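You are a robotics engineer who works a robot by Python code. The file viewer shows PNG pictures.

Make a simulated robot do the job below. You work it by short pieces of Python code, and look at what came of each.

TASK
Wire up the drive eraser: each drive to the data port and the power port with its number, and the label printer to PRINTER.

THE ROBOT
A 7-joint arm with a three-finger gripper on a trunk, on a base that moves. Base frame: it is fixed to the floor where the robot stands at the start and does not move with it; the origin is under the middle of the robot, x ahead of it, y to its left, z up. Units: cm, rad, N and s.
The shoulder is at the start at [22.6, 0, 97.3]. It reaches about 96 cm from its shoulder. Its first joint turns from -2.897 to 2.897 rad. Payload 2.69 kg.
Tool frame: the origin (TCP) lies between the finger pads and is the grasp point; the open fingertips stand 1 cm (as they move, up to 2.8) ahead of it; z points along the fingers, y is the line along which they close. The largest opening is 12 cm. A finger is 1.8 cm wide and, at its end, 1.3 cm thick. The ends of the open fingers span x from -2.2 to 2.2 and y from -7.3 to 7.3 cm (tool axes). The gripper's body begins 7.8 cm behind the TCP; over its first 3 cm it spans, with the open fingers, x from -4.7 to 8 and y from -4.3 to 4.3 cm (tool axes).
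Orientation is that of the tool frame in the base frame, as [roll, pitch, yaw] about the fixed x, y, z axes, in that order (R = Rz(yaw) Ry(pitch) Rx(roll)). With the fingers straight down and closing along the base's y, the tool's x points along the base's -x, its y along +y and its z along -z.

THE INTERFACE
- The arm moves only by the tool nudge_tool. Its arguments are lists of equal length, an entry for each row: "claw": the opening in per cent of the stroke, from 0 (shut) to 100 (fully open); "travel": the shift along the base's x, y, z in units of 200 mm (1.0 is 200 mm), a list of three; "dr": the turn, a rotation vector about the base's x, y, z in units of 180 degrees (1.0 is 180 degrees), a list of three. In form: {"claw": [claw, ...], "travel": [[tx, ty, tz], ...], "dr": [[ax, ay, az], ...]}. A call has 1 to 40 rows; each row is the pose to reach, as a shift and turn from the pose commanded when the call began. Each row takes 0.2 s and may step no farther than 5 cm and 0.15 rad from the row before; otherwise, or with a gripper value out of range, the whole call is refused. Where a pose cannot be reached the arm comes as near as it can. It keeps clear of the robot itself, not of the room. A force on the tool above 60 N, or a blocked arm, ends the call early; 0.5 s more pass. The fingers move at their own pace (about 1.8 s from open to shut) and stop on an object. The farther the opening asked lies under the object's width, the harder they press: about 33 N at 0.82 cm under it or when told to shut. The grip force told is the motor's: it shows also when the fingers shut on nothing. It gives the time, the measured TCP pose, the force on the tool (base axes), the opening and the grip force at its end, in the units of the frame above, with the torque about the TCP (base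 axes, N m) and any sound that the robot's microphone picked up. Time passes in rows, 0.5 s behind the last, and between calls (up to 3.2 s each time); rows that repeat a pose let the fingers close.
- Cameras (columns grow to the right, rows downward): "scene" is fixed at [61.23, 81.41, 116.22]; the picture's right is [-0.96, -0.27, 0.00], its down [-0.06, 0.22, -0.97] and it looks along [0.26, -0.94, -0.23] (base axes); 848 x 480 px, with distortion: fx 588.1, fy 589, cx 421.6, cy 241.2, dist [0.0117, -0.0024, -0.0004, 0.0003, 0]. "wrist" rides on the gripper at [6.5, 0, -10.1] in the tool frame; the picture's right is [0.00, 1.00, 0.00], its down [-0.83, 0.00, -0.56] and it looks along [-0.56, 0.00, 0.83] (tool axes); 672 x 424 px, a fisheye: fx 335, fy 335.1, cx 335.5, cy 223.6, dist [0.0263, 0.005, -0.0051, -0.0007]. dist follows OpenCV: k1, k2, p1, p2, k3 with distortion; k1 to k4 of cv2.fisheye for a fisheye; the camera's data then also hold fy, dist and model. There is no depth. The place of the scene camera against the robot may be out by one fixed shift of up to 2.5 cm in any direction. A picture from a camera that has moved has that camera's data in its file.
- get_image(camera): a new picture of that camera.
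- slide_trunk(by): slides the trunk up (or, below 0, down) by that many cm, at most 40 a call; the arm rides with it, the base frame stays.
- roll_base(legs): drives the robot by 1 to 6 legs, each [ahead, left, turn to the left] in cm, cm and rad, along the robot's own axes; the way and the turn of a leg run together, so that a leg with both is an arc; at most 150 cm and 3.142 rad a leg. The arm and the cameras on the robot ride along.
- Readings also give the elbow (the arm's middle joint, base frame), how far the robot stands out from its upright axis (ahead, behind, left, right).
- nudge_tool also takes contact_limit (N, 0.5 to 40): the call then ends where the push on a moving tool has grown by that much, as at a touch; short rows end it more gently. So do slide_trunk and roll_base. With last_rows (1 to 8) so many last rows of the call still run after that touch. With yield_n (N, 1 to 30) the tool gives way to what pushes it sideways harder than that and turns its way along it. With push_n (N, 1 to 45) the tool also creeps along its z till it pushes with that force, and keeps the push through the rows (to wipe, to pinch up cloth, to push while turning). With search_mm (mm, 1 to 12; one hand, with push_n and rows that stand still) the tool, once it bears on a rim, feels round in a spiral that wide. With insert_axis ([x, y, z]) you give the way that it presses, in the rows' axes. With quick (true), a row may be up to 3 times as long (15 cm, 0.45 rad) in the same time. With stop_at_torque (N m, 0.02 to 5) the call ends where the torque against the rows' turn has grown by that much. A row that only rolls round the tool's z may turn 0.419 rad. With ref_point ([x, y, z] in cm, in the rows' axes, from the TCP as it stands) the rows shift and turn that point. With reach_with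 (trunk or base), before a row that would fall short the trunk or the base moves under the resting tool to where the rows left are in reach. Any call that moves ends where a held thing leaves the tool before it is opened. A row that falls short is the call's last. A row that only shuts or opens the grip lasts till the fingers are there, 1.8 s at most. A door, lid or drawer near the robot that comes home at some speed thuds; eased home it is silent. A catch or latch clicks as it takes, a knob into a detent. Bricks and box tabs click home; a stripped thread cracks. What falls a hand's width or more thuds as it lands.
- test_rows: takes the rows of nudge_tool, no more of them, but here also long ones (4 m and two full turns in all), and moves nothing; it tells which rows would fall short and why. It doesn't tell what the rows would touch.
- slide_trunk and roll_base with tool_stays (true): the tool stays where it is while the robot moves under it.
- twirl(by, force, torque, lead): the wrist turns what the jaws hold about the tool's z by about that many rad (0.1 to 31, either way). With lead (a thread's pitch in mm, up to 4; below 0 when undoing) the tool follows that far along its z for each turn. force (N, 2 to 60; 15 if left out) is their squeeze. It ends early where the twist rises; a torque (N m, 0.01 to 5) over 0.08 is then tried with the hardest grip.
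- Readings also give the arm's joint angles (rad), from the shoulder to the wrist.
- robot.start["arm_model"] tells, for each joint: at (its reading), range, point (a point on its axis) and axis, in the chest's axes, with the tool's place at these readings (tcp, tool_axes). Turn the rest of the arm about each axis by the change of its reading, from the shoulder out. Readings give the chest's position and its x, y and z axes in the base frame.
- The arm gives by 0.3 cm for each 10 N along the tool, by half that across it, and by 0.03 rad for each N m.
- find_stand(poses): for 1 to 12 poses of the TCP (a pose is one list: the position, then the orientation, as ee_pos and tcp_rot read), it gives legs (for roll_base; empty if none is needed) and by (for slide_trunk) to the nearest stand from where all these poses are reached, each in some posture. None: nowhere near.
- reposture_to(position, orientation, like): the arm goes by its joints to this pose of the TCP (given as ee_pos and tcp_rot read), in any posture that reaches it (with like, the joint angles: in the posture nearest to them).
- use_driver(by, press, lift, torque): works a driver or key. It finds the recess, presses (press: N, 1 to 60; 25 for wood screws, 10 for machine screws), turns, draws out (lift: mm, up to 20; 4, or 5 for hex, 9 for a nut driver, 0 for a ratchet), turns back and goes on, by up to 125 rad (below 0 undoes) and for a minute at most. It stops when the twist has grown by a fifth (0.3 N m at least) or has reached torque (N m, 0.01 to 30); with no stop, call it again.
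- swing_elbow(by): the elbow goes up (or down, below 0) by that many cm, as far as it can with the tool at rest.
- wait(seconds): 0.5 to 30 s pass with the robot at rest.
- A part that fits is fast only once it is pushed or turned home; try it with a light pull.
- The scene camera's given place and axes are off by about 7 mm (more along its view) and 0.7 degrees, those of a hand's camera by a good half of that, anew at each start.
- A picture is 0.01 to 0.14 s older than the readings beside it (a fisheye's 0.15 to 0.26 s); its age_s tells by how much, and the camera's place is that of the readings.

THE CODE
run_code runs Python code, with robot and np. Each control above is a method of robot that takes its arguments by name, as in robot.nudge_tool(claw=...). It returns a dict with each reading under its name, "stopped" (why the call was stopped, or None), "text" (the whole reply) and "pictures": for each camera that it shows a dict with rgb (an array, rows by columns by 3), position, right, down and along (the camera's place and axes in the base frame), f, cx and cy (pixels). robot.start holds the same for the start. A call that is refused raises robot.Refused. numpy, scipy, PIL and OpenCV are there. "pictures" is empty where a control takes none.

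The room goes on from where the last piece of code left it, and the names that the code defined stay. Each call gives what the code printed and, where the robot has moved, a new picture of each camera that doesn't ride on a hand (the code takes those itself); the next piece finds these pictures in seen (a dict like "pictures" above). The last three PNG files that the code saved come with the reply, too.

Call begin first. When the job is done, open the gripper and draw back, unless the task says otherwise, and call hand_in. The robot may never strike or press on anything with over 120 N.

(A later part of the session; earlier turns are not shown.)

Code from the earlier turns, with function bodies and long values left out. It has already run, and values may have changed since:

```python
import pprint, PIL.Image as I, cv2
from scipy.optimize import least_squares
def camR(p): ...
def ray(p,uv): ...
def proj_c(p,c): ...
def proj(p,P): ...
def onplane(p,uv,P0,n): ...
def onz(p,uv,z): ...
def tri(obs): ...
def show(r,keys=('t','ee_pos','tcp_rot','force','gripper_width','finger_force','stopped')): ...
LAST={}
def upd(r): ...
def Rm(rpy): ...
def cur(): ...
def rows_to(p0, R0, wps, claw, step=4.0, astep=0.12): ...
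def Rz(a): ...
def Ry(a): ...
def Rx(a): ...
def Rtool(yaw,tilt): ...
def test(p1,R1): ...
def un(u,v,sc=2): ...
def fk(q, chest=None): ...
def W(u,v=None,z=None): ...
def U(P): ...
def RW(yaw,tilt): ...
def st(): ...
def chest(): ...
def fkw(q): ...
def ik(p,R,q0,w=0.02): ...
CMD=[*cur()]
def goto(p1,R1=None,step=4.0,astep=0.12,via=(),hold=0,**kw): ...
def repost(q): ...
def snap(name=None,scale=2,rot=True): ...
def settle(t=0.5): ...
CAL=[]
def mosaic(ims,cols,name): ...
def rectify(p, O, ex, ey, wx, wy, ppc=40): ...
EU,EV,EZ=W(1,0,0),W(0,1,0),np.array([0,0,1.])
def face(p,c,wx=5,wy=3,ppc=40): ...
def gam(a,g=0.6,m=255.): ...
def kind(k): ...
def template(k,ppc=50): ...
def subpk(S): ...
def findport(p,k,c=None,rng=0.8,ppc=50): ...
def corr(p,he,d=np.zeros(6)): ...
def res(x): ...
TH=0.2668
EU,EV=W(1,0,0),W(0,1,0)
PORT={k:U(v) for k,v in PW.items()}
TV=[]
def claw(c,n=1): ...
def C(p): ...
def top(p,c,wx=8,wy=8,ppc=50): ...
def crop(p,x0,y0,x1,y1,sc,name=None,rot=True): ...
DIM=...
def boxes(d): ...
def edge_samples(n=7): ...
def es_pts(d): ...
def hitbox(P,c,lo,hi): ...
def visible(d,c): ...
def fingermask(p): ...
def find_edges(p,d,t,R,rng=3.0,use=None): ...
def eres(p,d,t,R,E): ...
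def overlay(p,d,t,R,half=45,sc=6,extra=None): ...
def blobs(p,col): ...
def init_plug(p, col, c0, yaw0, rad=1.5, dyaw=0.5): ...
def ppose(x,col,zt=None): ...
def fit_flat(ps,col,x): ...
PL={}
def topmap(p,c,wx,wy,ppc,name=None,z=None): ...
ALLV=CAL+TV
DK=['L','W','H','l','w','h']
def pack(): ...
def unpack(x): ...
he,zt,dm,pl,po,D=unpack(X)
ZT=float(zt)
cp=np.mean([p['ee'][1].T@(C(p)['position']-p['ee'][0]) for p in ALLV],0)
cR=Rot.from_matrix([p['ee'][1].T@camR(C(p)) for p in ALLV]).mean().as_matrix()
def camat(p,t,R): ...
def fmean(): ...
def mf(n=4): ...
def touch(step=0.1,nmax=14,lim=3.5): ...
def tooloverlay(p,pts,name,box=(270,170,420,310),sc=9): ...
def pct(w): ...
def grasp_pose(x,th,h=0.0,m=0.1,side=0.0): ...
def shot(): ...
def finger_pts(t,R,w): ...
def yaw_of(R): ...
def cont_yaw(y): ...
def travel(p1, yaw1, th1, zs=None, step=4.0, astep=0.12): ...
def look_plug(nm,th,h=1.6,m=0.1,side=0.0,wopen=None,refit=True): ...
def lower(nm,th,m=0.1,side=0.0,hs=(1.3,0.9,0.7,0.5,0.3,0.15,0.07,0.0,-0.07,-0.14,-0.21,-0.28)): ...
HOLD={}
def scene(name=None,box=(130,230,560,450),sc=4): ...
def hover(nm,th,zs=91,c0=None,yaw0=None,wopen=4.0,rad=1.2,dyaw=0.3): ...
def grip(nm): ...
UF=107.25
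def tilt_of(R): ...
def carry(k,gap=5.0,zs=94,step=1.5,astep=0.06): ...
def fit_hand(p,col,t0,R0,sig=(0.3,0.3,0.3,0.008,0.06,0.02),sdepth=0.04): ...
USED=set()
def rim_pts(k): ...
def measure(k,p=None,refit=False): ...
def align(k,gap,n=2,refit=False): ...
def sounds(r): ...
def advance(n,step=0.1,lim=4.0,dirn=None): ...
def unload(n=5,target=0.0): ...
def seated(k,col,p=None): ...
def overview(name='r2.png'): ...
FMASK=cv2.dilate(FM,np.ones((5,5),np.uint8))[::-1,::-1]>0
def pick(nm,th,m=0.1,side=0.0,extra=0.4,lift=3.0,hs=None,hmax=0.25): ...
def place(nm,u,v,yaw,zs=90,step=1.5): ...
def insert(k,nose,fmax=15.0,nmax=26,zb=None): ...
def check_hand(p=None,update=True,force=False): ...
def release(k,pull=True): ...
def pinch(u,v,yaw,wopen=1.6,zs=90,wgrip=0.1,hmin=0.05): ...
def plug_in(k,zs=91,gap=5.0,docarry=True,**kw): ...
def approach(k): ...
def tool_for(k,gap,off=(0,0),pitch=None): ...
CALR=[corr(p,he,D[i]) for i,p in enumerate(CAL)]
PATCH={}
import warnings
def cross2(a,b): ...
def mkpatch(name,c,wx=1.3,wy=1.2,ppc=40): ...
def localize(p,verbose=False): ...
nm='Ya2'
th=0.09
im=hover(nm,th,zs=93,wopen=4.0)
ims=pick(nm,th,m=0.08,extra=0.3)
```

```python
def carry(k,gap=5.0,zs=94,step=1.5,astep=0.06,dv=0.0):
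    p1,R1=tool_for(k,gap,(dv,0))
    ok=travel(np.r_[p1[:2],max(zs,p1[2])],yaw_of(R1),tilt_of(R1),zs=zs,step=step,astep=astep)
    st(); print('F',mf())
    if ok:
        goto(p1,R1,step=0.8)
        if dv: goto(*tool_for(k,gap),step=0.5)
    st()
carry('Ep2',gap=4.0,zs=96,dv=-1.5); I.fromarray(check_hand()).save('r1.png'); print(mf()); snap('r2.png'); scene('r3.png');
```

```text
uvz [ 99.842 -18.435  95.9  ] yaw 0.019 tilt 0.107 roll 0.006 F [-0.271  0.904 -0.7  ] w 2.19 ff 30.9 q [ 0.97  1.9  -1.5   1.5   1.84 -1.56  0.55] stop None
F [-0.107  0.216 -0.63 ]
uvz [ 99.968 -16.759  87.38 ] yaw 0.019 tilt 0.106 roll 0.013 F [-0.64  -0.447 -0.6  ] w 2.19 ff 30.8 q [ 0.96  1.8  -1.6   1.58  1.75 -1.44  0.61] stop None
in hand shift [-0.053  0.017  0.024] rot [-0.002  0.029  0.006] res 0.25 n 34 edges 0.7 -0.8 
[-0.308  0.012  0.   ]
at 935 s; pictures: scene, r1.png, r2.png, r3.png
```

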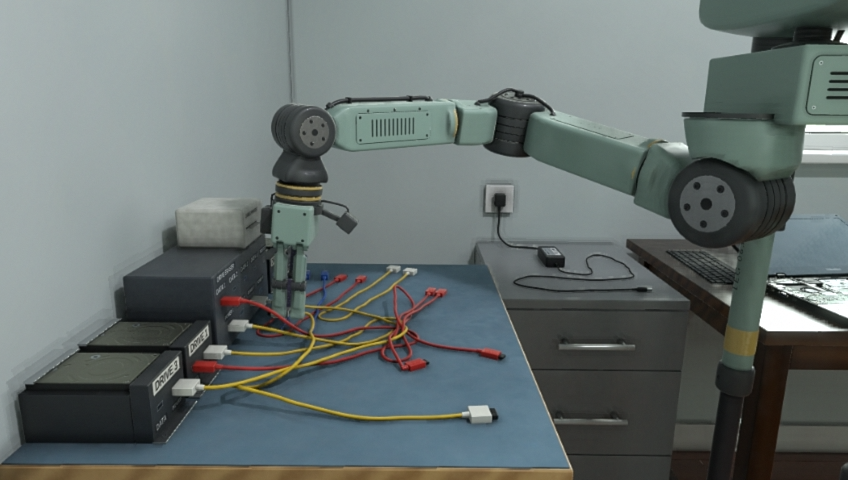

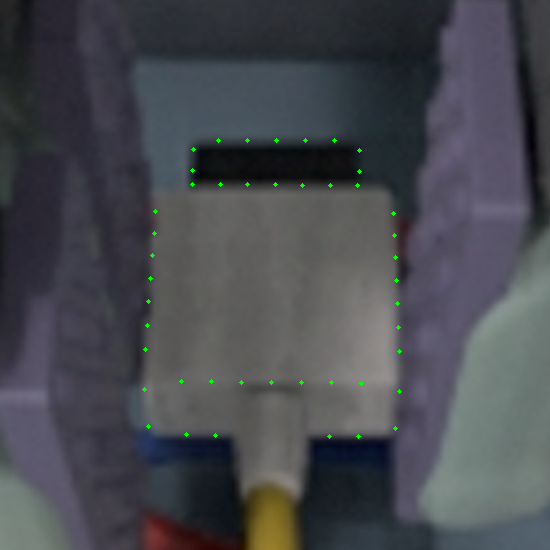

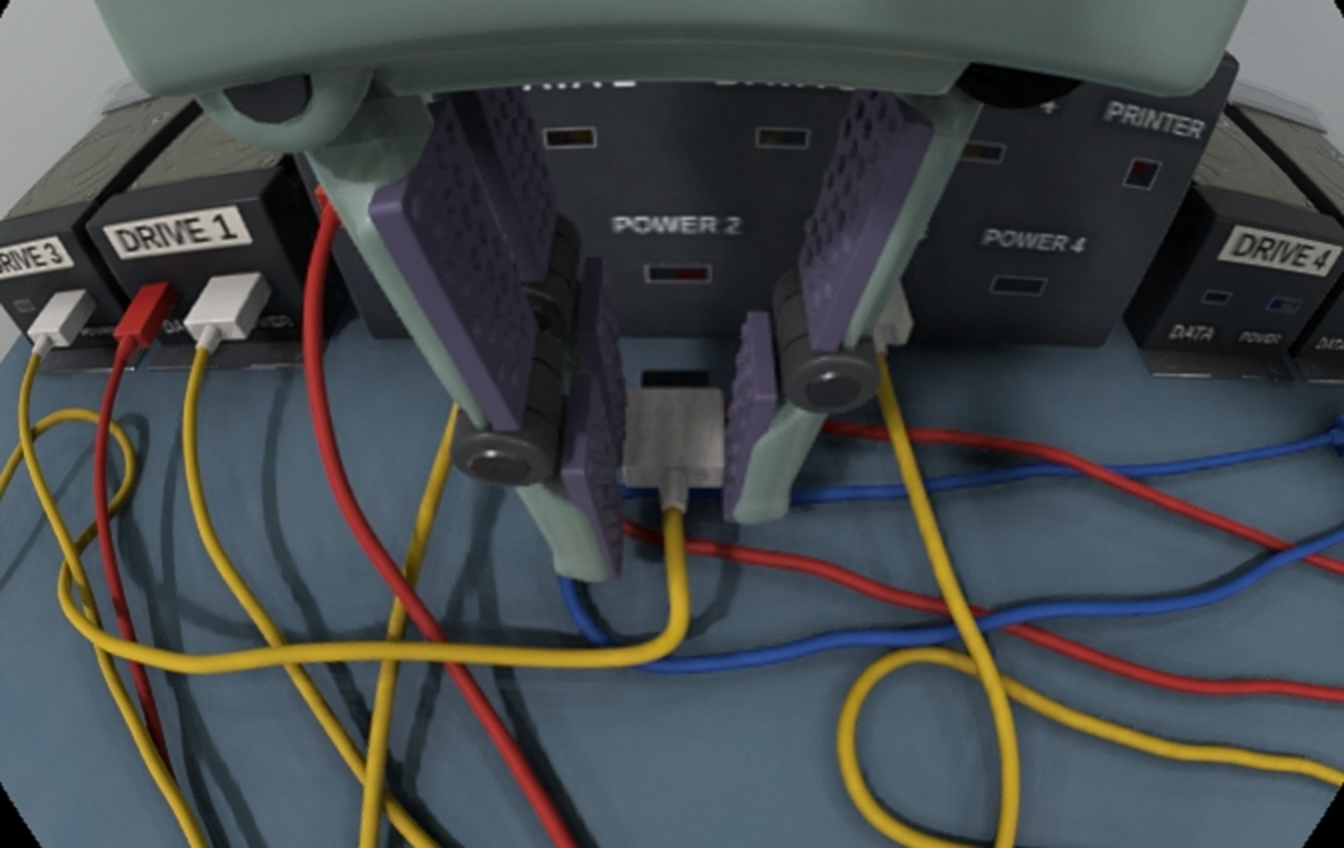

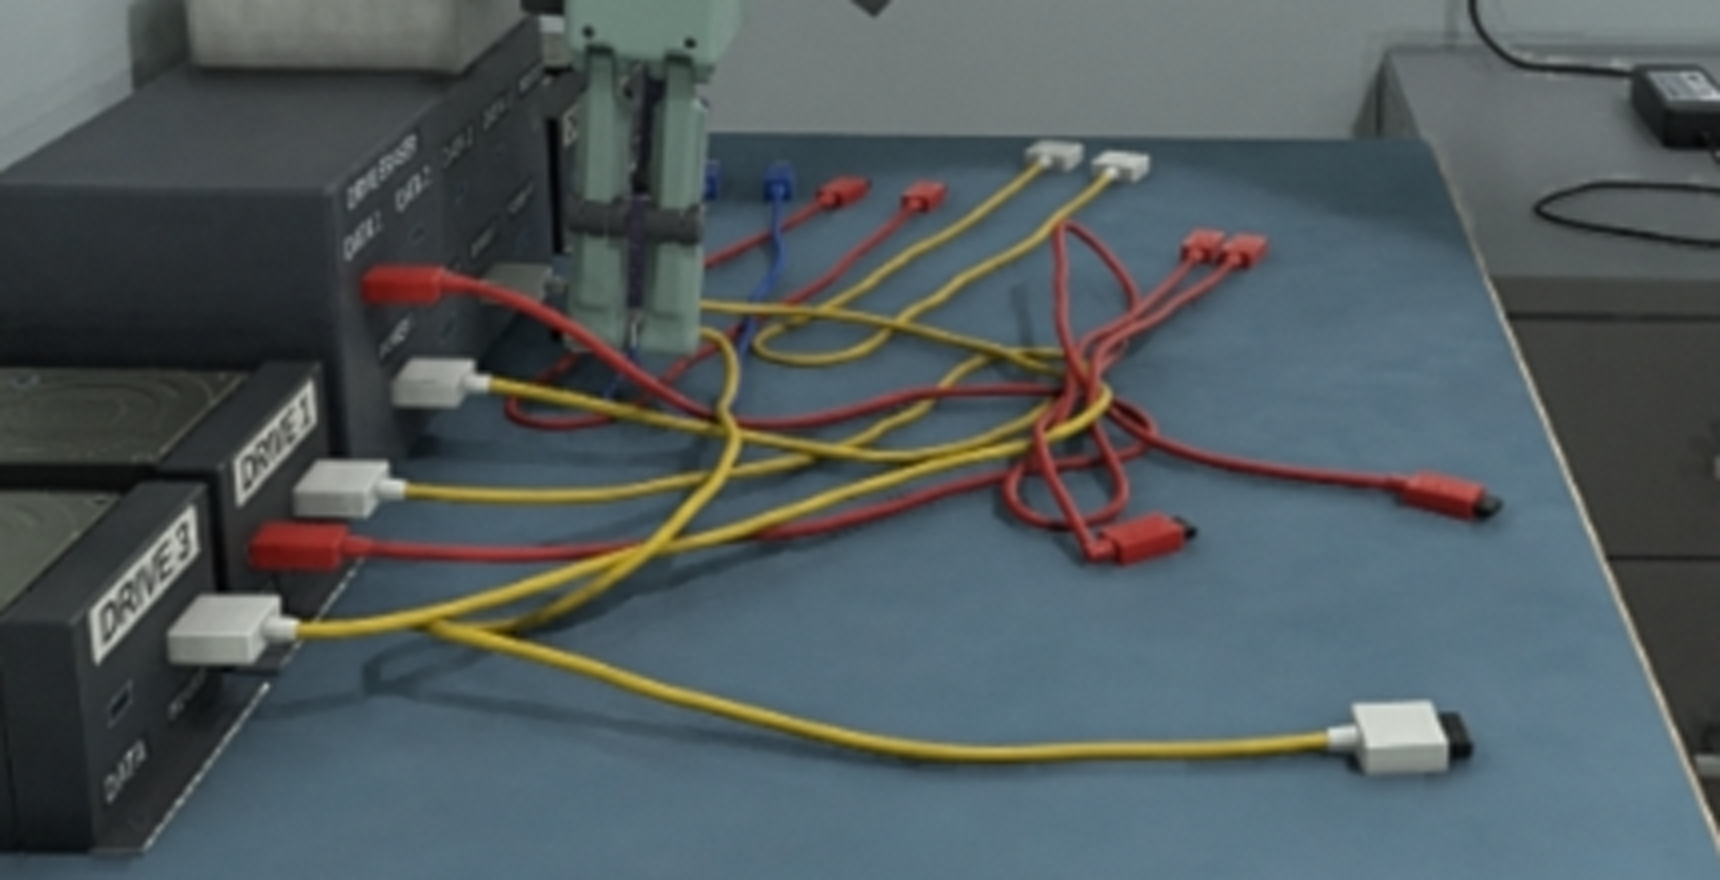

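```python
plug_in('Ep2',docarry=False)
```

```text
in hand shift [-0.052  0.012  0.027] rot [-0.002  0.028  0.007] res 0.28 n 35 edges 0.7 -0.8 
in hand shift [-0.044  0.016  0.024] rot [-0.002  0.028  0.006] res 0.21 n 34 edges 0.7 -0.7 
  loc Ed4 Epr Ep4 D4d tD1p tEd3 tEd4 tEpr tEp2 tEp4 d [-0.091 -0.037  0.036] res 1.4
  nose-port [-1.318 -0.024  0.07 ] ang [ 0.007 -0.004 -0.   ] tool-cmd [ 0.273 -0.039  0.056]
  loc Ed4 Epr Ep4 D4d tD1p tEd3 tEd4 tEpr tEp2 tEp4 d [ 0.028 -0.122  0.022] res 1.0
  nose-port [-1.051 -0.055 -0.022] ang [-0.003 -0.006 -0.001] tool-cmd [ 0.207 -0.085  0.013]
  loc Ed4 Epr Ep4 D4d tD1p tEd4 tEpr tEp2 tEp4 d [-0.082 -0.076  0.039] res 1.1
  nose-port [-0.34  -0.034 -0.035] ang [-0.002  0.005 -0.   ] tool-cmd [ 0.228 -0.114 -0.005]
  loc Ed4 Epr Ep4 D4d tD1p tEd1 tEd4 tEpr tEp2 tEp4 d [-0.024  0.057 -0.028] res 1.1
  nose-port [-0.239  0.01  -0.024] ang [ 0.004 -0.     0.   ] tool-cmd [ 0.188 -0.114 -0.03 ]
-0.19:(0.1 -0.2 -0.1) -0.14:(-0.5 0.2 0.1) 0.00:(-0.2 0.0 0.3) 0.08:(-1.2 0.0 2.5) 0.10:(-1.8 1.0 0.2) 0.14:(-2.4 0.6 -0.2) 0.22:(-3.4 0.7 0.1) 0.27:(-4.9 -0.8 0.2) 0.32:(-6.2 0.4 0.5) 0.22:(-6.4 0.3 0.2) 0.26:(-8.3 0.1 0.3) 0.41:(-10.0 0.3 0.3) 0.45:(-10.7 -0.1 0.3) 0.46:(-11.5 0.5 0.3) 0.70:(-8.9 0.4 0.0) 0.80:(-8.9 0.5 -0.4)['heard: snap'] 0.80:(-9.3 0.2 -0.4) 0.80:(-10.0 0.7 0.1) 0.81:(-12.7 0.4 0.1)
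SNAP
  loc Ed4 Epr Ep4 D4d tD1p tEd1 tEd4 tEpr tEp2 tEp4 d [-0.162 -0.025  0.036] res 1.1
  nose-port [ 0.85  -0.015 -0.037] ang [0.003 0.013 0.001] tool-cmd [-0.21  -0.135 -0.044]
unloaded [-0.155 -0.87   0.12 ]
pull [ 3.182 -2.352 -0.31 ] moved -0.01 []
re-pressed [-8.617 -0.651  0.75 ] unloaded [-0.509 -0.877 -0.26 ]
uvz [102.725 -16.839  90.35 ] yaw 0.009 tilt 0.101 roll 0.009 F [-0.851 -0.078  0.2  ] w 2.78 ff 0.1 q [ 0.88  1.84 -1.6   1.43  1.79 -1.49  0.55] stop None
  loc Ed4 Epr Ep4 D4d D4p Pr tEd3 tEd4 tEpr tEp2 tEp4 d [-0.08  -0.059  0.057] res 1.0
Ep2 body front vs face (u,v) [ 0.016 -0.012] n 31
at 987 s; pictures: scene, r1.png
```

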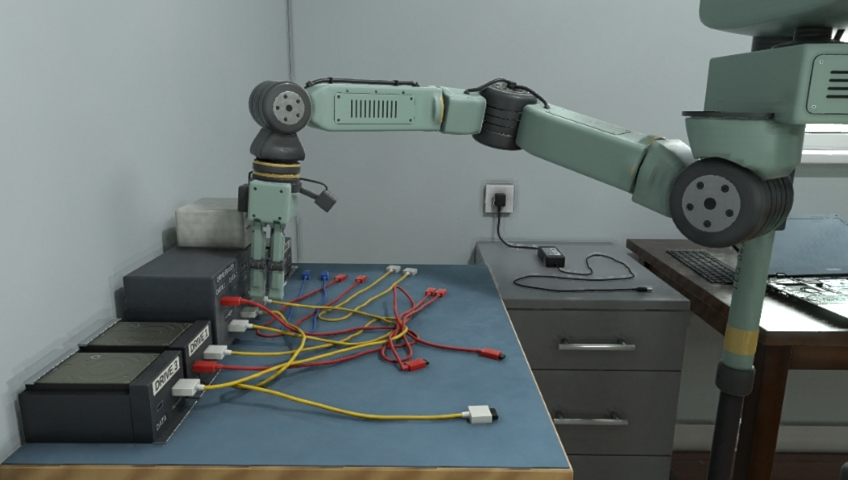

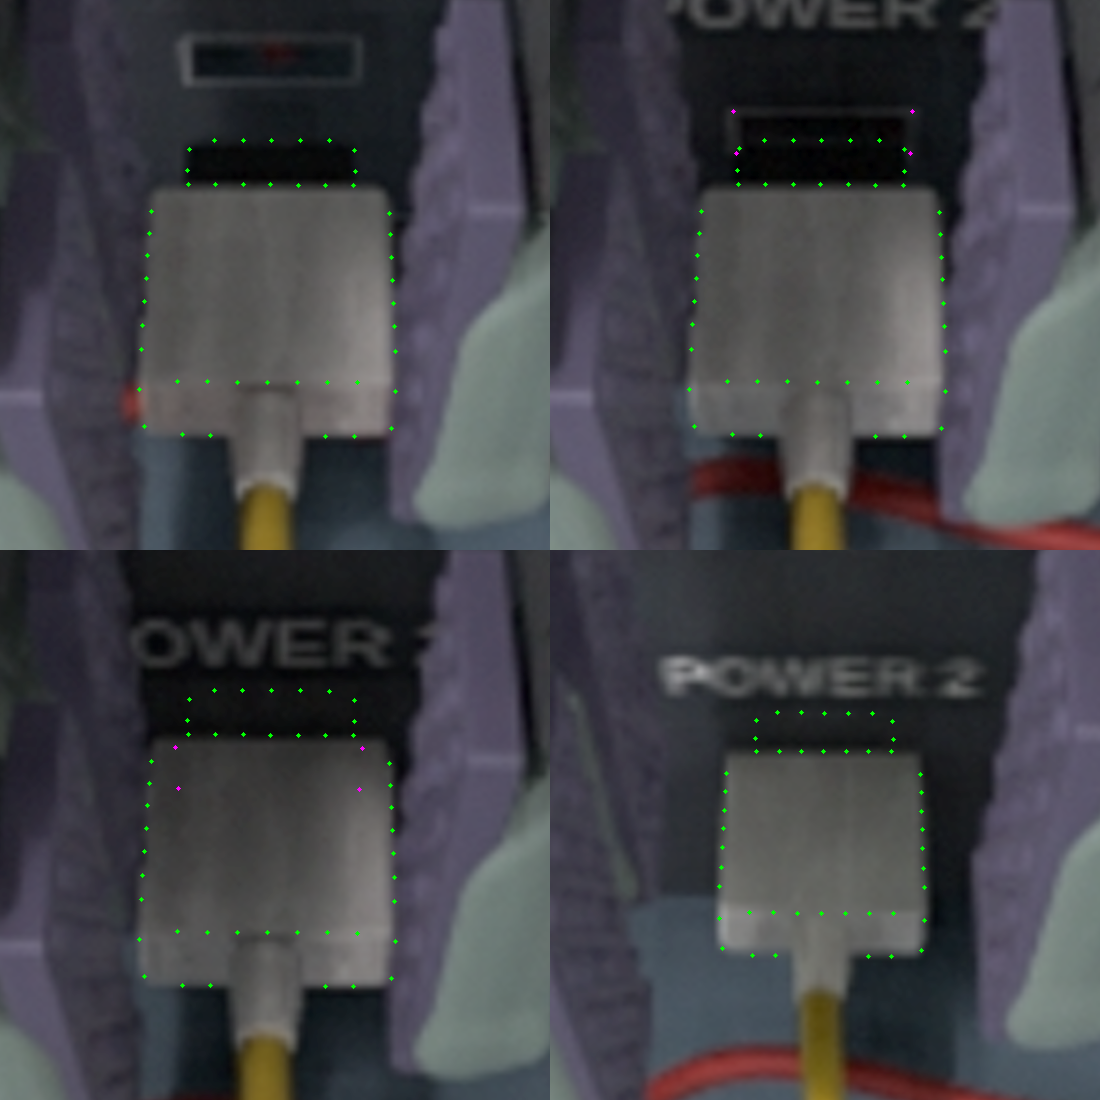

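```python
CMD[0]=CMD[0]+W(0.15,-0.05,0)
goto(CMD[0]+W(-3,0,3))
nm='Yd1'; th=0.16
im=hover(nm,th,zs=95,wopen=4.0); I.fromarray(im).save('r1.png')
ims=pick(nm,th,m=0.12,extra=0.3); mosaic(ims,2,'r2.png')
```

```text
Yd1 guess [ 86.454 -49.359  -1.915] init [ 86.279 -49.752  -1.895] 0.65 fit [ 86.337 -49.621  -1.904] res 0.24 n 43
Yd1 was [ 86.337 -49.621  -1.904] now [ 86.299 -49.489  -1.909] res 0.21 n 44
uvz [ 87.383 -46.877  86.82 ] yaw -1.907 tilt 0.162 roll 0.007 F [0.684 0.228 0.3  ] w 3.98 ff 0.0 q [ 1.41  1.82 -1.66  1.5   1.68 -1.56  2.  ] stop None
touch at h=0.00 [ 0.266 -0.239  2.19 ]
Yd1 was [ 86.299 -49.489  -1.909] now [ 86.241 -49.425  -1.913] res 0.17 n 45
uvz [ 87.321 -46.839  85.11 ] yaw -1.916 tilt 0.160 roll 0.007 F [-0.728 -0.008  0.4  ] w 2.19 ff 30.5 q [ 1.42  1.79 -1.68  1.52  1.65 -1.54  2.02] stop None
gripped [ 86.3   -49.334  -1.915] f [-0.065 -0.2    0.14 ] in tool [-2.28  -0.03   2.906] res 0.25 n 38
uvz [ 87.207 -46.725  88.23 ] yaw -1.914 tilt 0.160 roll 0.007 F [ 0.5    0.693 -0.2  ] w 2.19 ff 30.3 q [ 1.42  1.84 -1.65  1.5   1.7  -1.57  2.  ] stop None
in hand shift [-0.005 -0.005 -0.01 ] rot [0.    0.021 0.   ] res 0.13 n 35 edges 0.0 0.0
at 1017 s; pictures: scene, r1.png, r2.png
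```

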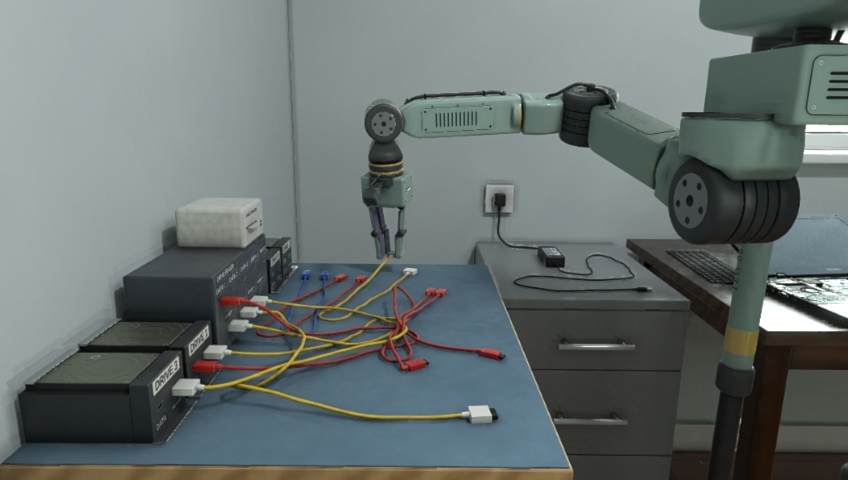

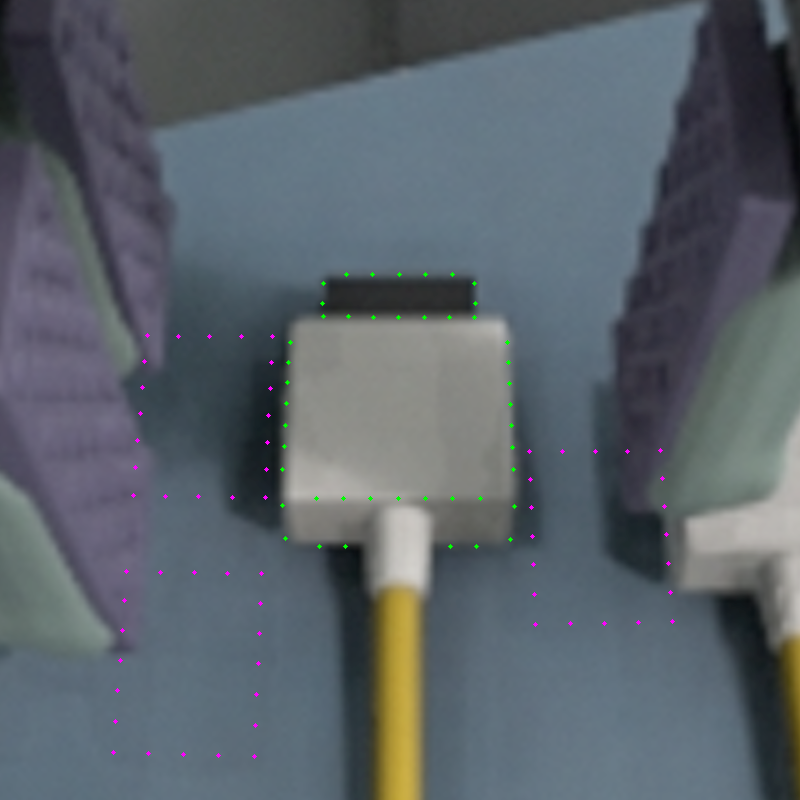

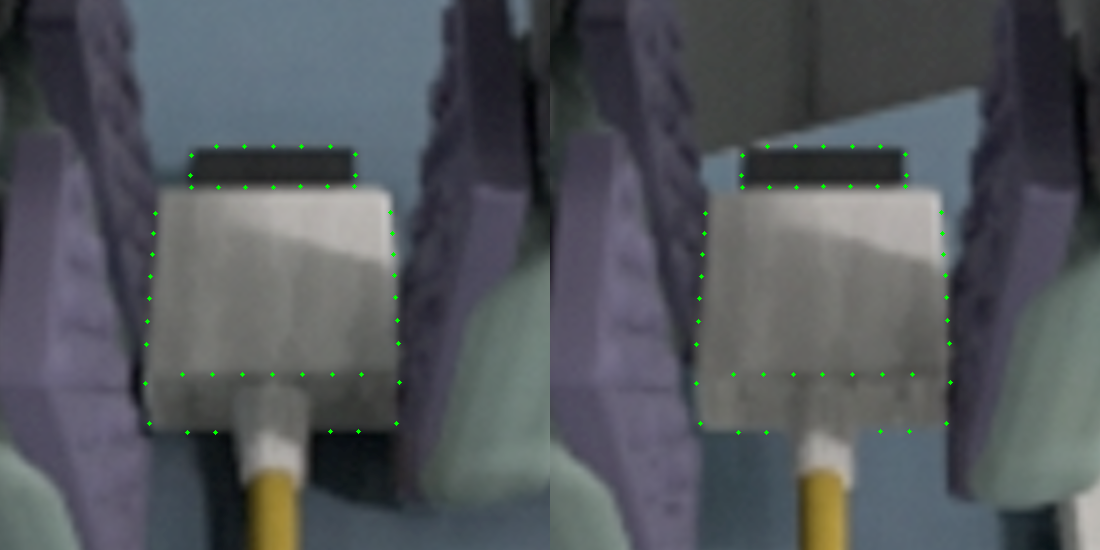

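```python
HOLD['pitch']=-0.068
ok=plug_in('Ep4',zs=93)
if ok: OV=overview('r2.png')
```

```text
uvz [ 98.622 -27.224  92.92 ] yaw 0.005 tilt 0.239 roll 0.006 F [ 0.675 -0.185 -0.7  ] w 2.19 ff 30.4 q [ 1.19  1.78 -1.44  1.61  1.69 -1.47  0.46] stop None
F [-0.233 -0.361  0.08 ]
uvz [ 98.727 -27.067  87.21 ] yaw 0.004 tilt 0.237 roll 0.014 F [ 0.149  0.167 -0.6  ] w 2.19 ff 30.2 q [ 1.2   1.69 -1.51  1.66  1.6  -1.4   0.48] stop None
in hand shift [-0.012 -0.04   0.003] rot [ 0.001  0.036 -0.018] res 0.22 n 29 edges 0.3 -0.1 
in hand shift [-0.015 -0.039  0.013] rot [ 0.     0.032 -0.017] res 0.22 n 29 edges 0.5 -0.1 
  loc Ed2 Ed4 Epr Ep4 D4d D4p D2d D2p tEd2 tEpr tEp2 tEp4 tD4d tD4p d [-0.065 -0.099  0.114] res 2.2
  nose-port [-1.584  0.014 -0.02 ] ang [ 0.008 -0.072  0.003] tool-cmd [ 0.007 -0.015 -0.035]
  loc Ed2 Epr D4d D4p D2d D2p tEd2 tEpr tEp2 tEp4 tD4d tD4p d [-0.077 -0.015  0.147] res 1.3
  nose-port [-0.989 -0.025 -0.029] ang [-0.001 -0.072 -0.006] tool-cmd [ 0.009 -0.017 -0.08 ]
  loc Ed2 D4d D4p D2d D2p tEd2 tEpr tEp2 tEp4 tD4d tD4p d [ 0.054 -0.039  0.048] res 1.5
  nose-port [-0.321 -0.016  0.026] ang [-0.001 -0.064  0.003] tool-cmd [ 0.048 -0.042 -0.037]
  loc Ed2 D4d D4p D2d D2p tEd2 tEpr tEp2 tEp4 tD4d tD4p d [-0.098  0.007  0.027] res 1.2
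  nose-port [-0.218 -0.025  0.047] ang [-0.001 -0.072  0.003] tool-cmd [ 0.022 -0.079 -0.005]
-0.22:(-0.3 0.3 -0.1) -0.20:(0.0 0.0 0.5) -0.17:(-1.3 -1.2 0.2) -0.13:(-2.5 -0.2 -0.2) -0.11:(-2.7 0.5 -0.2) -0.06:(-5.0 -0.4 0.1) 0.04:(-5.7 0.6 0.1) 0.10:(-6.9 1.0 0.1) 0.15:(-8.5 -0.2 -0.1) 0.27:(-10.0 -0.6 1.8) 0.30:(-11.5 0.4 0.4) 0.32:(-11.6 0.4 -0.1) 0.49:(-9.1 0.5 0.1) 0.49:(-8.6 0.1 -0.2) 0.71:(-8.9 -0.1 0.1)['heard: snap'] 0.69:(-9.1 1.6 -0.2) 0.70:(-11.9 0.2 -0.5) 0.73:(-14.5 -0.1 -0.2)
SNAP
  loc Ed2 Ed3 D4d D4p D2d tEd2 tEd3 tEp1 tEp2 tEp4 tD4d tD4p d [-0.103 -0.035  0.025] res 1.2
  nose-port [ 0.82  -0.036 -0.003] ang [-0.    -0.051 -0.002] tool-cmd [-0.332 -0.109  0.057]
unloaded [0.54  0.194 0.41 ]
pull [ 2.885  0.01  -0.41 ] moved -0.01 []
re-pressed [-7.799  0.141  0.33 ] unloaded [-2.544  0.022 -0.08 ]
uvz [102.434 -27.157  90.43 ] yaw 0.018 tilt 0.229 roll 0.006 F [-0.158  0.561  0.7  ] w 2.79 ff 0.0 q [ 1.09  1.74 -1.5   1.47  1.65 -1.44  0.39] stop None
  loc Ed2 D4d D4p D2d D2p tEd2 tEpr tEp2 tEp4 tD4d tD4p d [-0.042 -0.048  0.13 ] res 1.4
Ep4 body front vs face (u,v) [-0.051 -0.018] n 29
at 1094 s; pictures: scene, r1.png, r2.png
```

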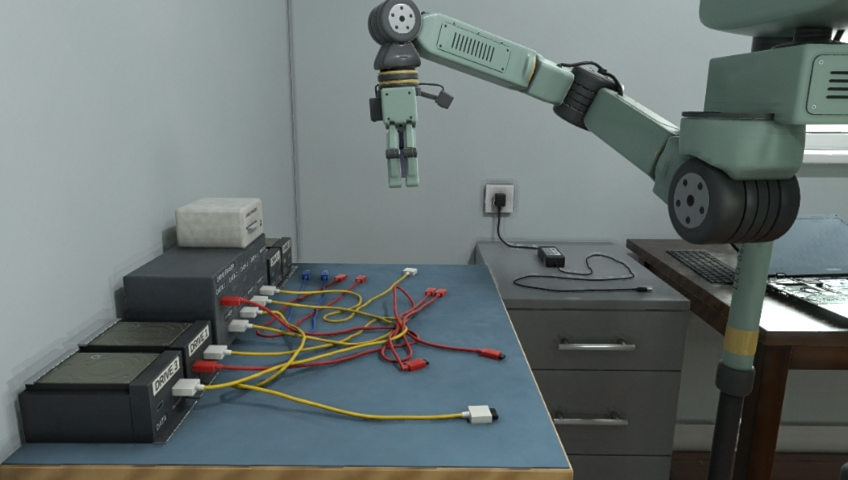

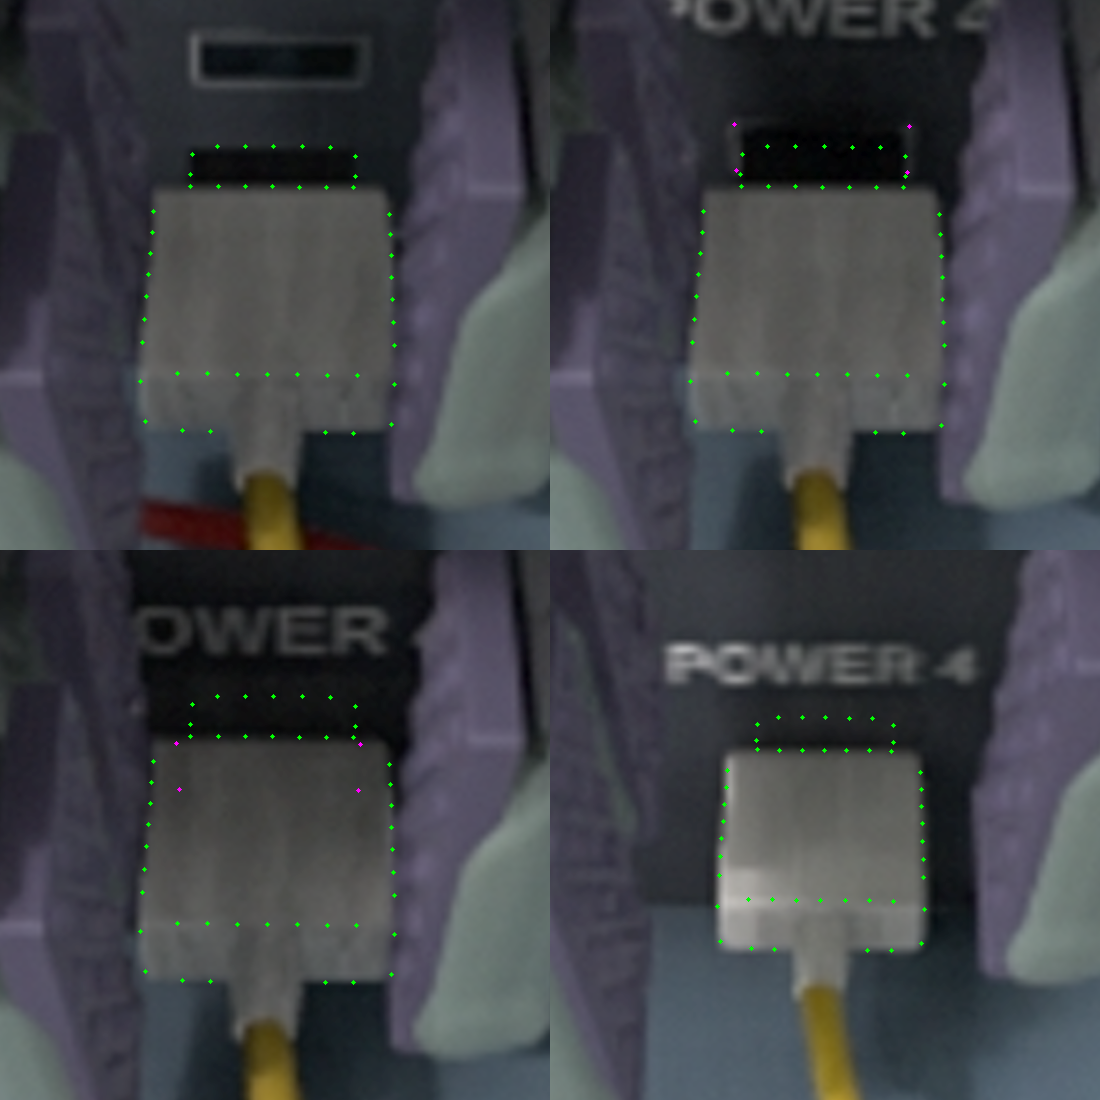

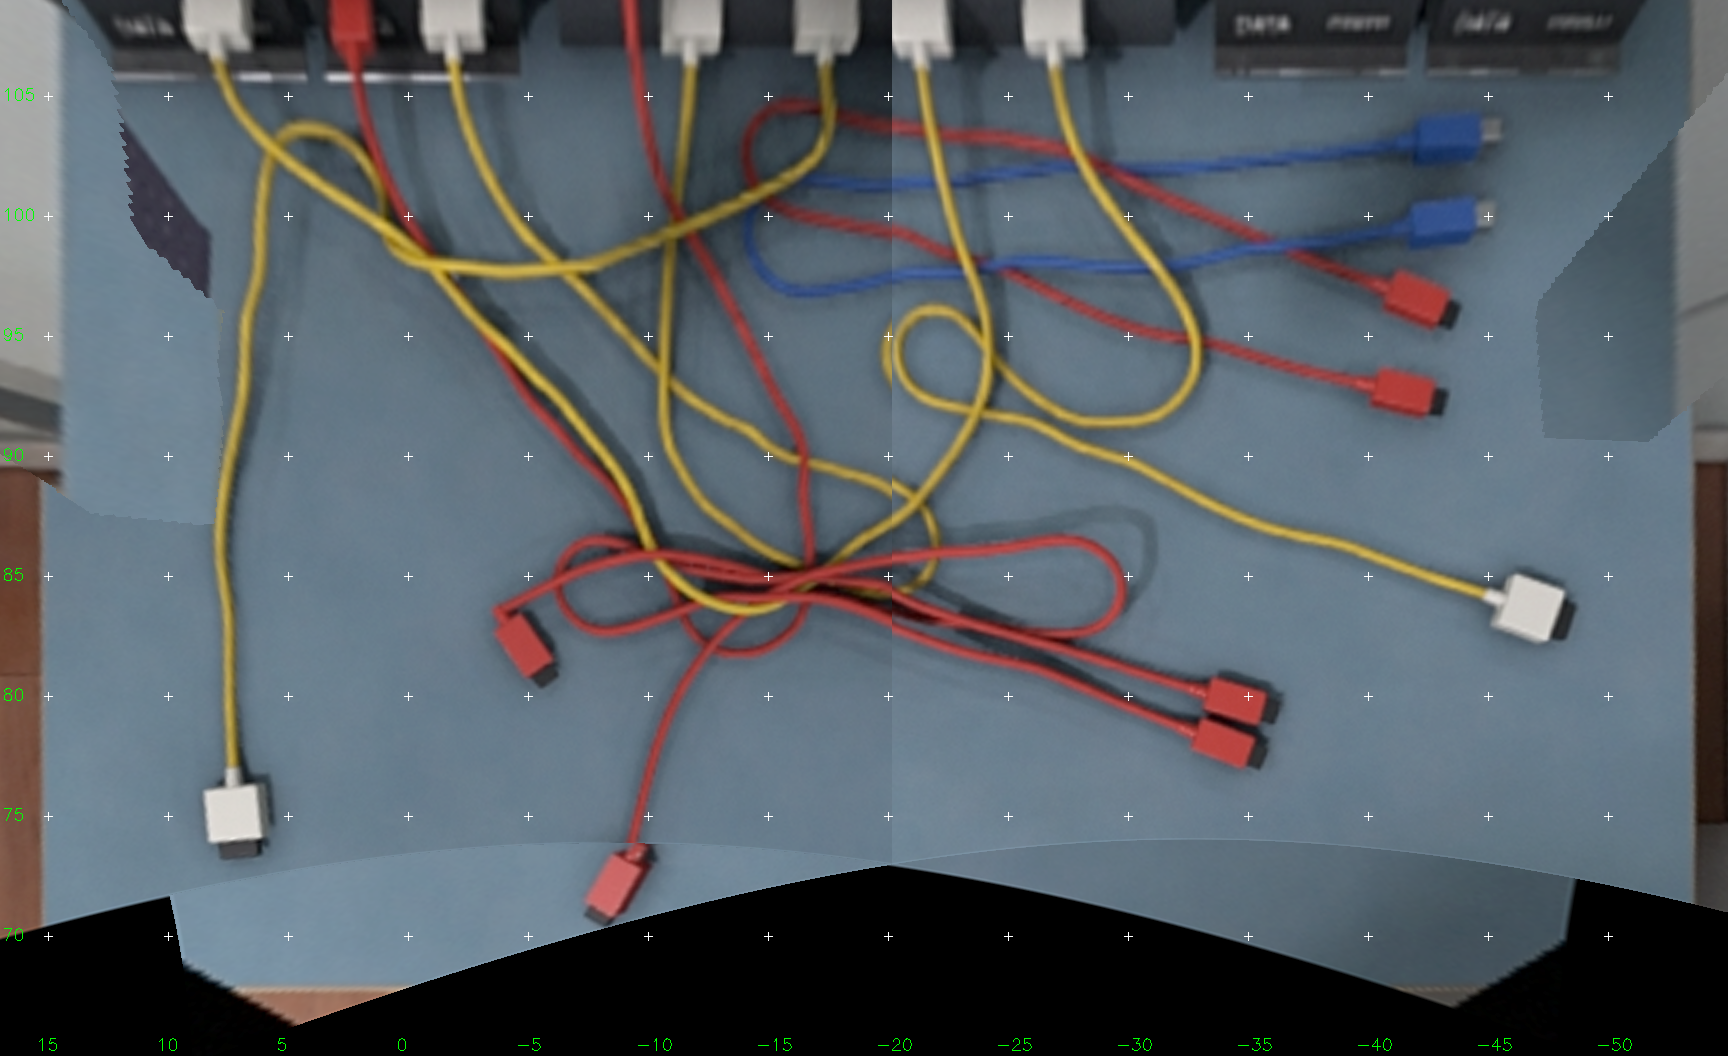

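```python
nm='B1'; th=0.13
claw(pct(2.2))
im=hover(nm,th,zs=95,wopen=2.2,rad=0.6,dyaw=0.15); I.fromarray(im).save('r1.png')
ims=[overlay(C(TV[i]),DIM['b'],*ppose(PL[n][1],'b'),half=45,sc=6) for i,n in [(11,'B1'),(11,'B2'),(10,'B2')]]
mosaic(ims,3,'r2.png'); snap('r3.png');
```

```text
B1 guess [103.38  -44.686  -1.428] init [102.607 -43.824  -1.578] 0.63 fit [102.527 -43.909  -1.61 ] res 0.31 n 23
B1 was [102.527 -43.909  -1.61 ] now [103.071 -43.834  -1.413] res 0.31 n 20
uvz [102.871 -41.261  86.85 ] yaw -1.609 tilt 0.138 roll 0.004 F [-0.377 -0.623 -0.4  ] w 2.22 ff 0.0 q [ 0.95  1.75 -1.69  0.98  1.65 -1.58  1.64] stop None
at 1102 s; pictures: scene, r1.png, r2.png, r3.png
```

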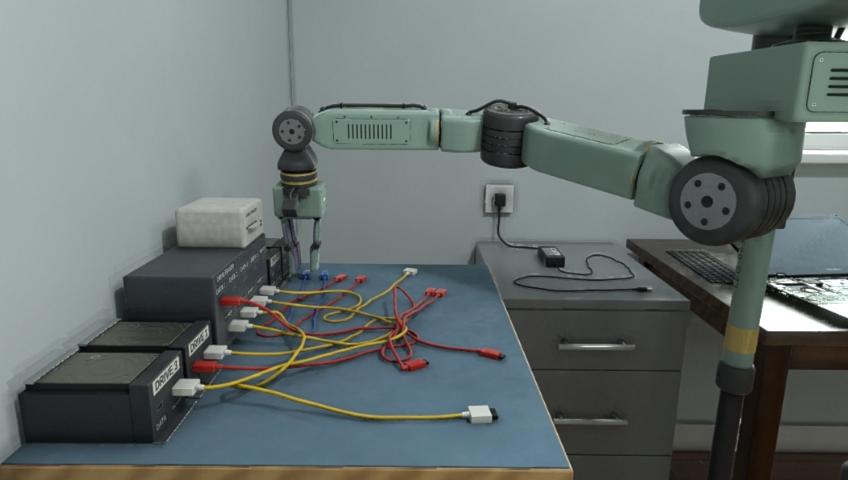

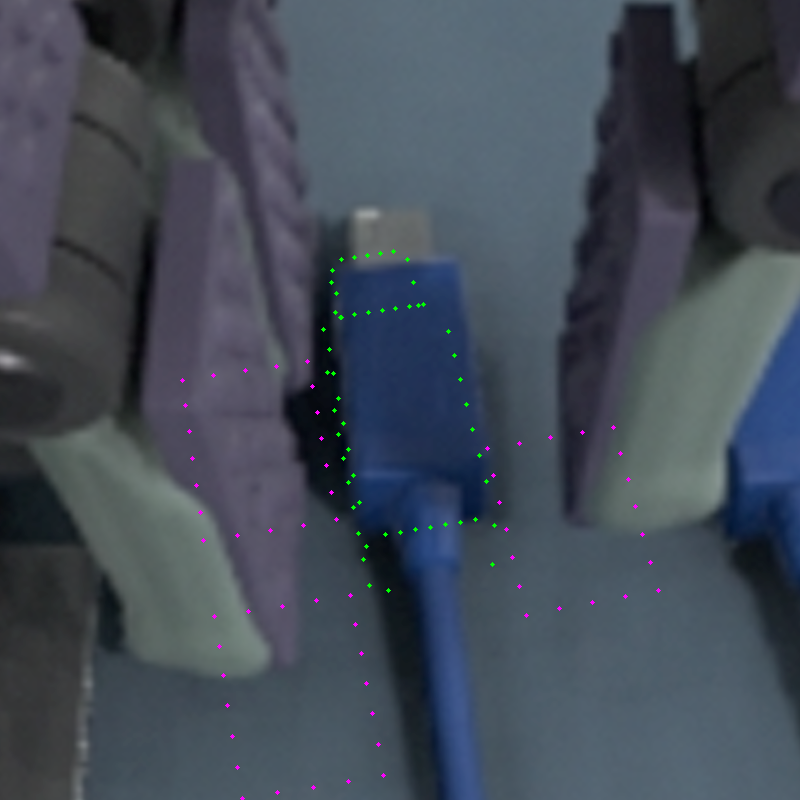

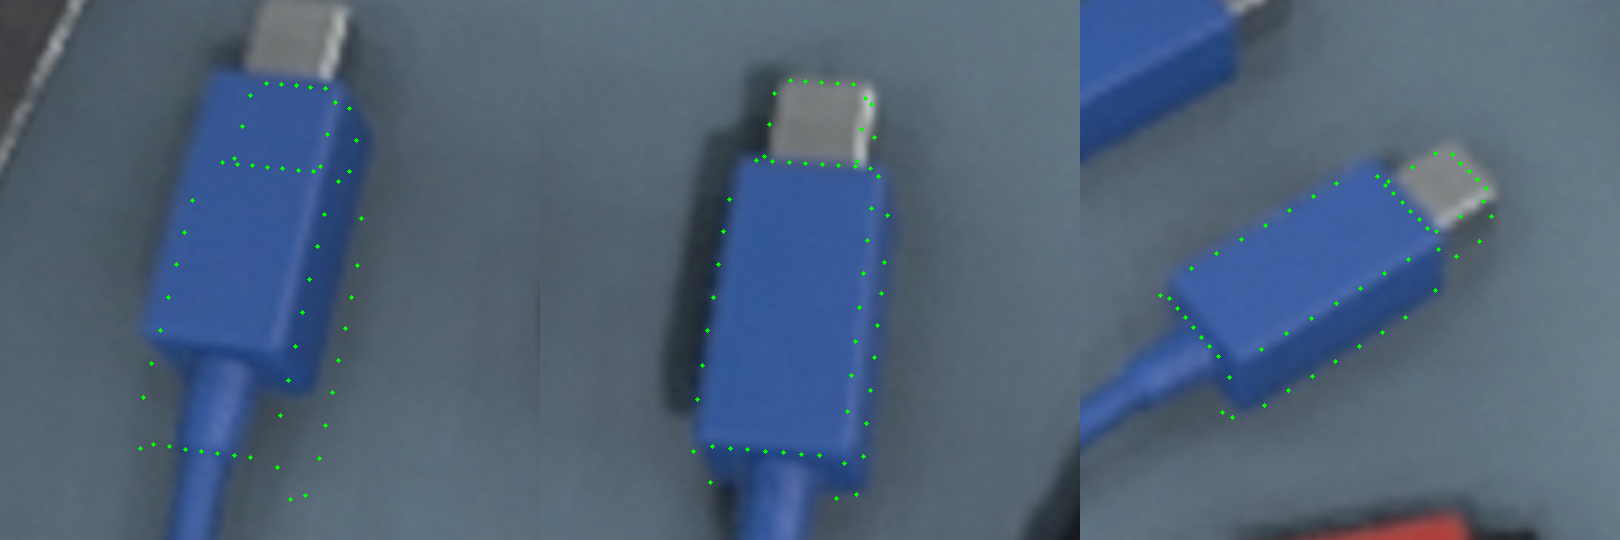

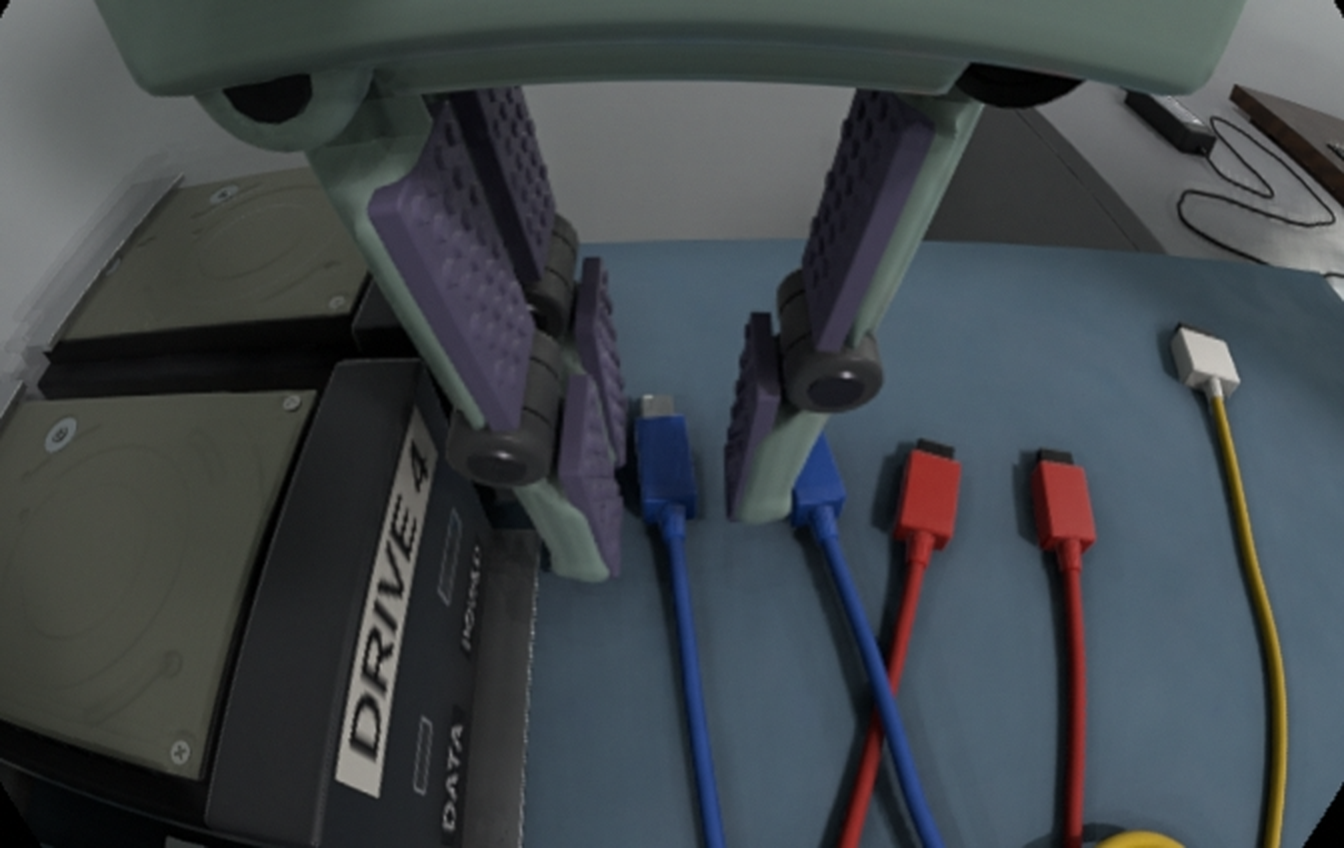

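```python
def blobs(p,col):
    a=p['rgb'].astype(float)+1; R,G,B=a[...,0],a[...,1],a[...,2]
    return {'w':(R>95)&(abs(R-B)<22)&(abs(R-G)<14),'r':(R>1.35*G)&(R>1.35*B)&(G<B+22),'b':(B>1.9*R)&(B>1.45*G)}[col]
vs=[corr(ALLV[i],he,D[i]) for i in (9,10,11,18+10,18+11,18+12)]
xb=np.r_[[DIM['b'][k] for k in DK],103.38,-44.686,-1.428,99.706,-45.205,-1.426]; xb0=xb.copy()
def pb(x,j): 
    d=dict(zip(DK,x[:6])); y=x[6+3*j:9+3*j]; return d,W(y[0],y[1],ZT+d['H']/2),Rz(TH+y[2])
for rng in (3,2,1.5):
    Es=[(q,j,find_edges(q,*pb(xb,j),rng)) for q in vs for j in (0,1)]
    xb=least_squares(lambda x:np.r_[np.concatenate([eres(q,*pb(x,j),E) for q,j,E in Es]),(x[:6]-xb0[:6])/0.15],xb,loss='cauchy',f_scale=0.5).x
print(xb); DIM['b']=dict(zip(DK,xb[:6])); PL['B1']=('b',xb[6:9].copy()); PL['B2']=('b',xb[9:12].copy())
im=hover(nm,th,zs=87,wopen=2.2,rad=0.5,dyaw=0.1); I.fromarray(im).save('r1.png')
```

```text
[  2.557   1.28    0.973   0.905   0.861   0.645 103.355 -44.668  -1.433  99.691 -45.185  -1.429]
B1 guess [103.355 -44.668  -1.433] init [103.024 -44.515  -1.453] 0.90 fit [102.923 -44.413  -1.501] res 0.19 n 40
B1 was [102.923 -44.413  -1.501] now [102.958 -44.433  -1.503] res 0.25 n 35
uvz [102.981 -41.768  86.88 ] yaw -1.499 tilt 0.138 roll 0.004 F [ 0.017 -0.316  0.6  ] w 2.22 ff 0.2 q [ 0.96  1.74 -1.67  0.98  1.63 -1.57  1.52] stop None
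at 1106 s; pictures: scene, r1.png
```

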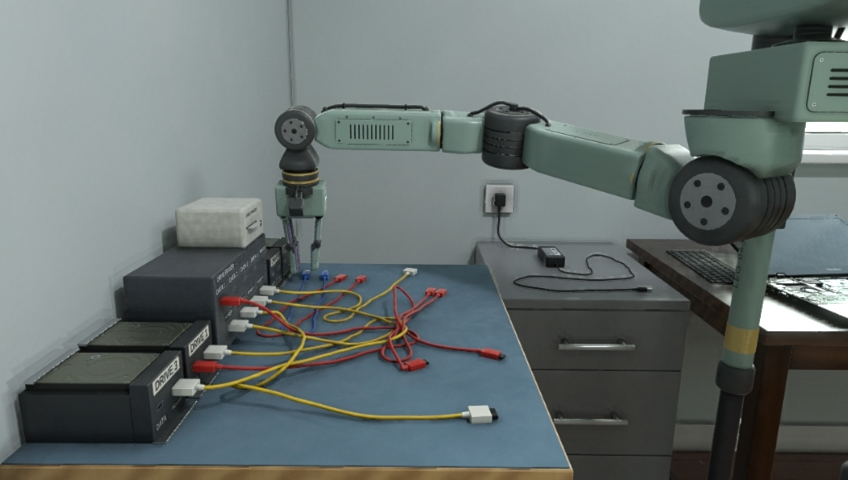

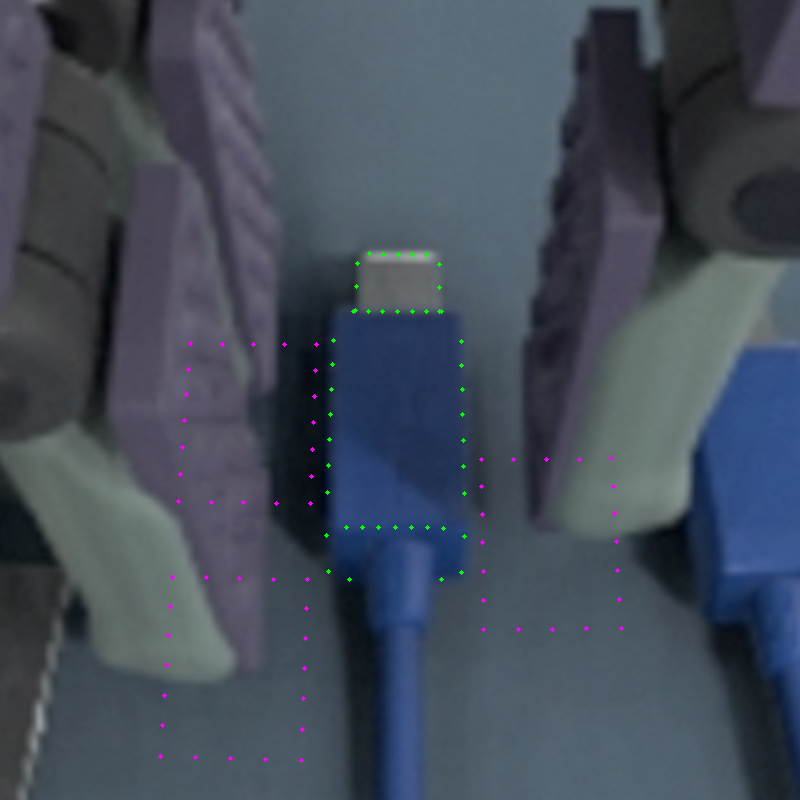

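```python
ims=pick(nm,0.11,m=0.25,extra=0.4); mosaic(ims,2,'r1.png')
if HOLD and LAST['gripper_width']>1.0:
    goto(CMD[0]+W(-3,0,1),step=0.8)
    carry('Epr',zs=92,step=1.0); I.fromarray(check_hand()).save('r2.png'); print(mf()); snap('r3.png');
```

```text
touch at h=-0.14 [ 0.323 -0.451  2.34 ]
B1 was [102.958 -44.433  -1.503] now [102.984 -44.525  -1.509] res 0.24 n 39
uvz [103.132 -41.861  85.01 ] yaw -1.509 tilt 0.113 roll 0.006 F [-0.798  0.114  0.   ] w 1.33 ff 32.8 q [ 0.96  1.72 -1.7   0.96  1.66 -1.54  1.52] stop None
gripped [102.975 -44.492  -1.539] f [0.259 0.188 0.15 ] in tool [-2.514 -0.063  2.679] res 0.16 n 25
uvz [103.125 -41.735  88.15 ] yaw -1.509 tilt 0.113 roll 0.006 F [0.105 0.386 0.2  ] w 1.33 ff 33.4 q [ 0.95  1.75 -1.67  0.94  1.66 -1.59  1.5 ] stop None
in hand shift [ 0.008 -0.122 -0.   ] rot [ 0.002 -0.057 -0.037] res 0.20 n 27 edges 0.0 0.0 
uvz [ 98.645 -29.947  91.9  ] yaw 0.067 tilt 0.123 roll 0.002 F [1.026 0.341 0.6  ] w 1.33 ff 32.8 q [ 1.15  1.77 -1.48  1.47  1.72 -1.56  0.29] stop None
F [ 0.099 -0.245 -0.09 ]
uvz [ 98.721 -29.895  91.77 ] yaw 0.066 tilt 0.125 roll 0.012 F [-0.281 -0.649 -0.2  ] w 1.33 ff 32.6 q [ 1.15  1.76 -1.48  1.47  1.73 -1.56  0.28] stop None
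in hand shift [-0.001 -0.015  0.001] rot [ 0.004 -0.025  0.011] res 0.27 n 28 edges -0.1 -0.2 
[ 0.16  -0.023 -0.09 ]
at 1142 s; pictures: scene, r1.png, r2.png, r3.png
```

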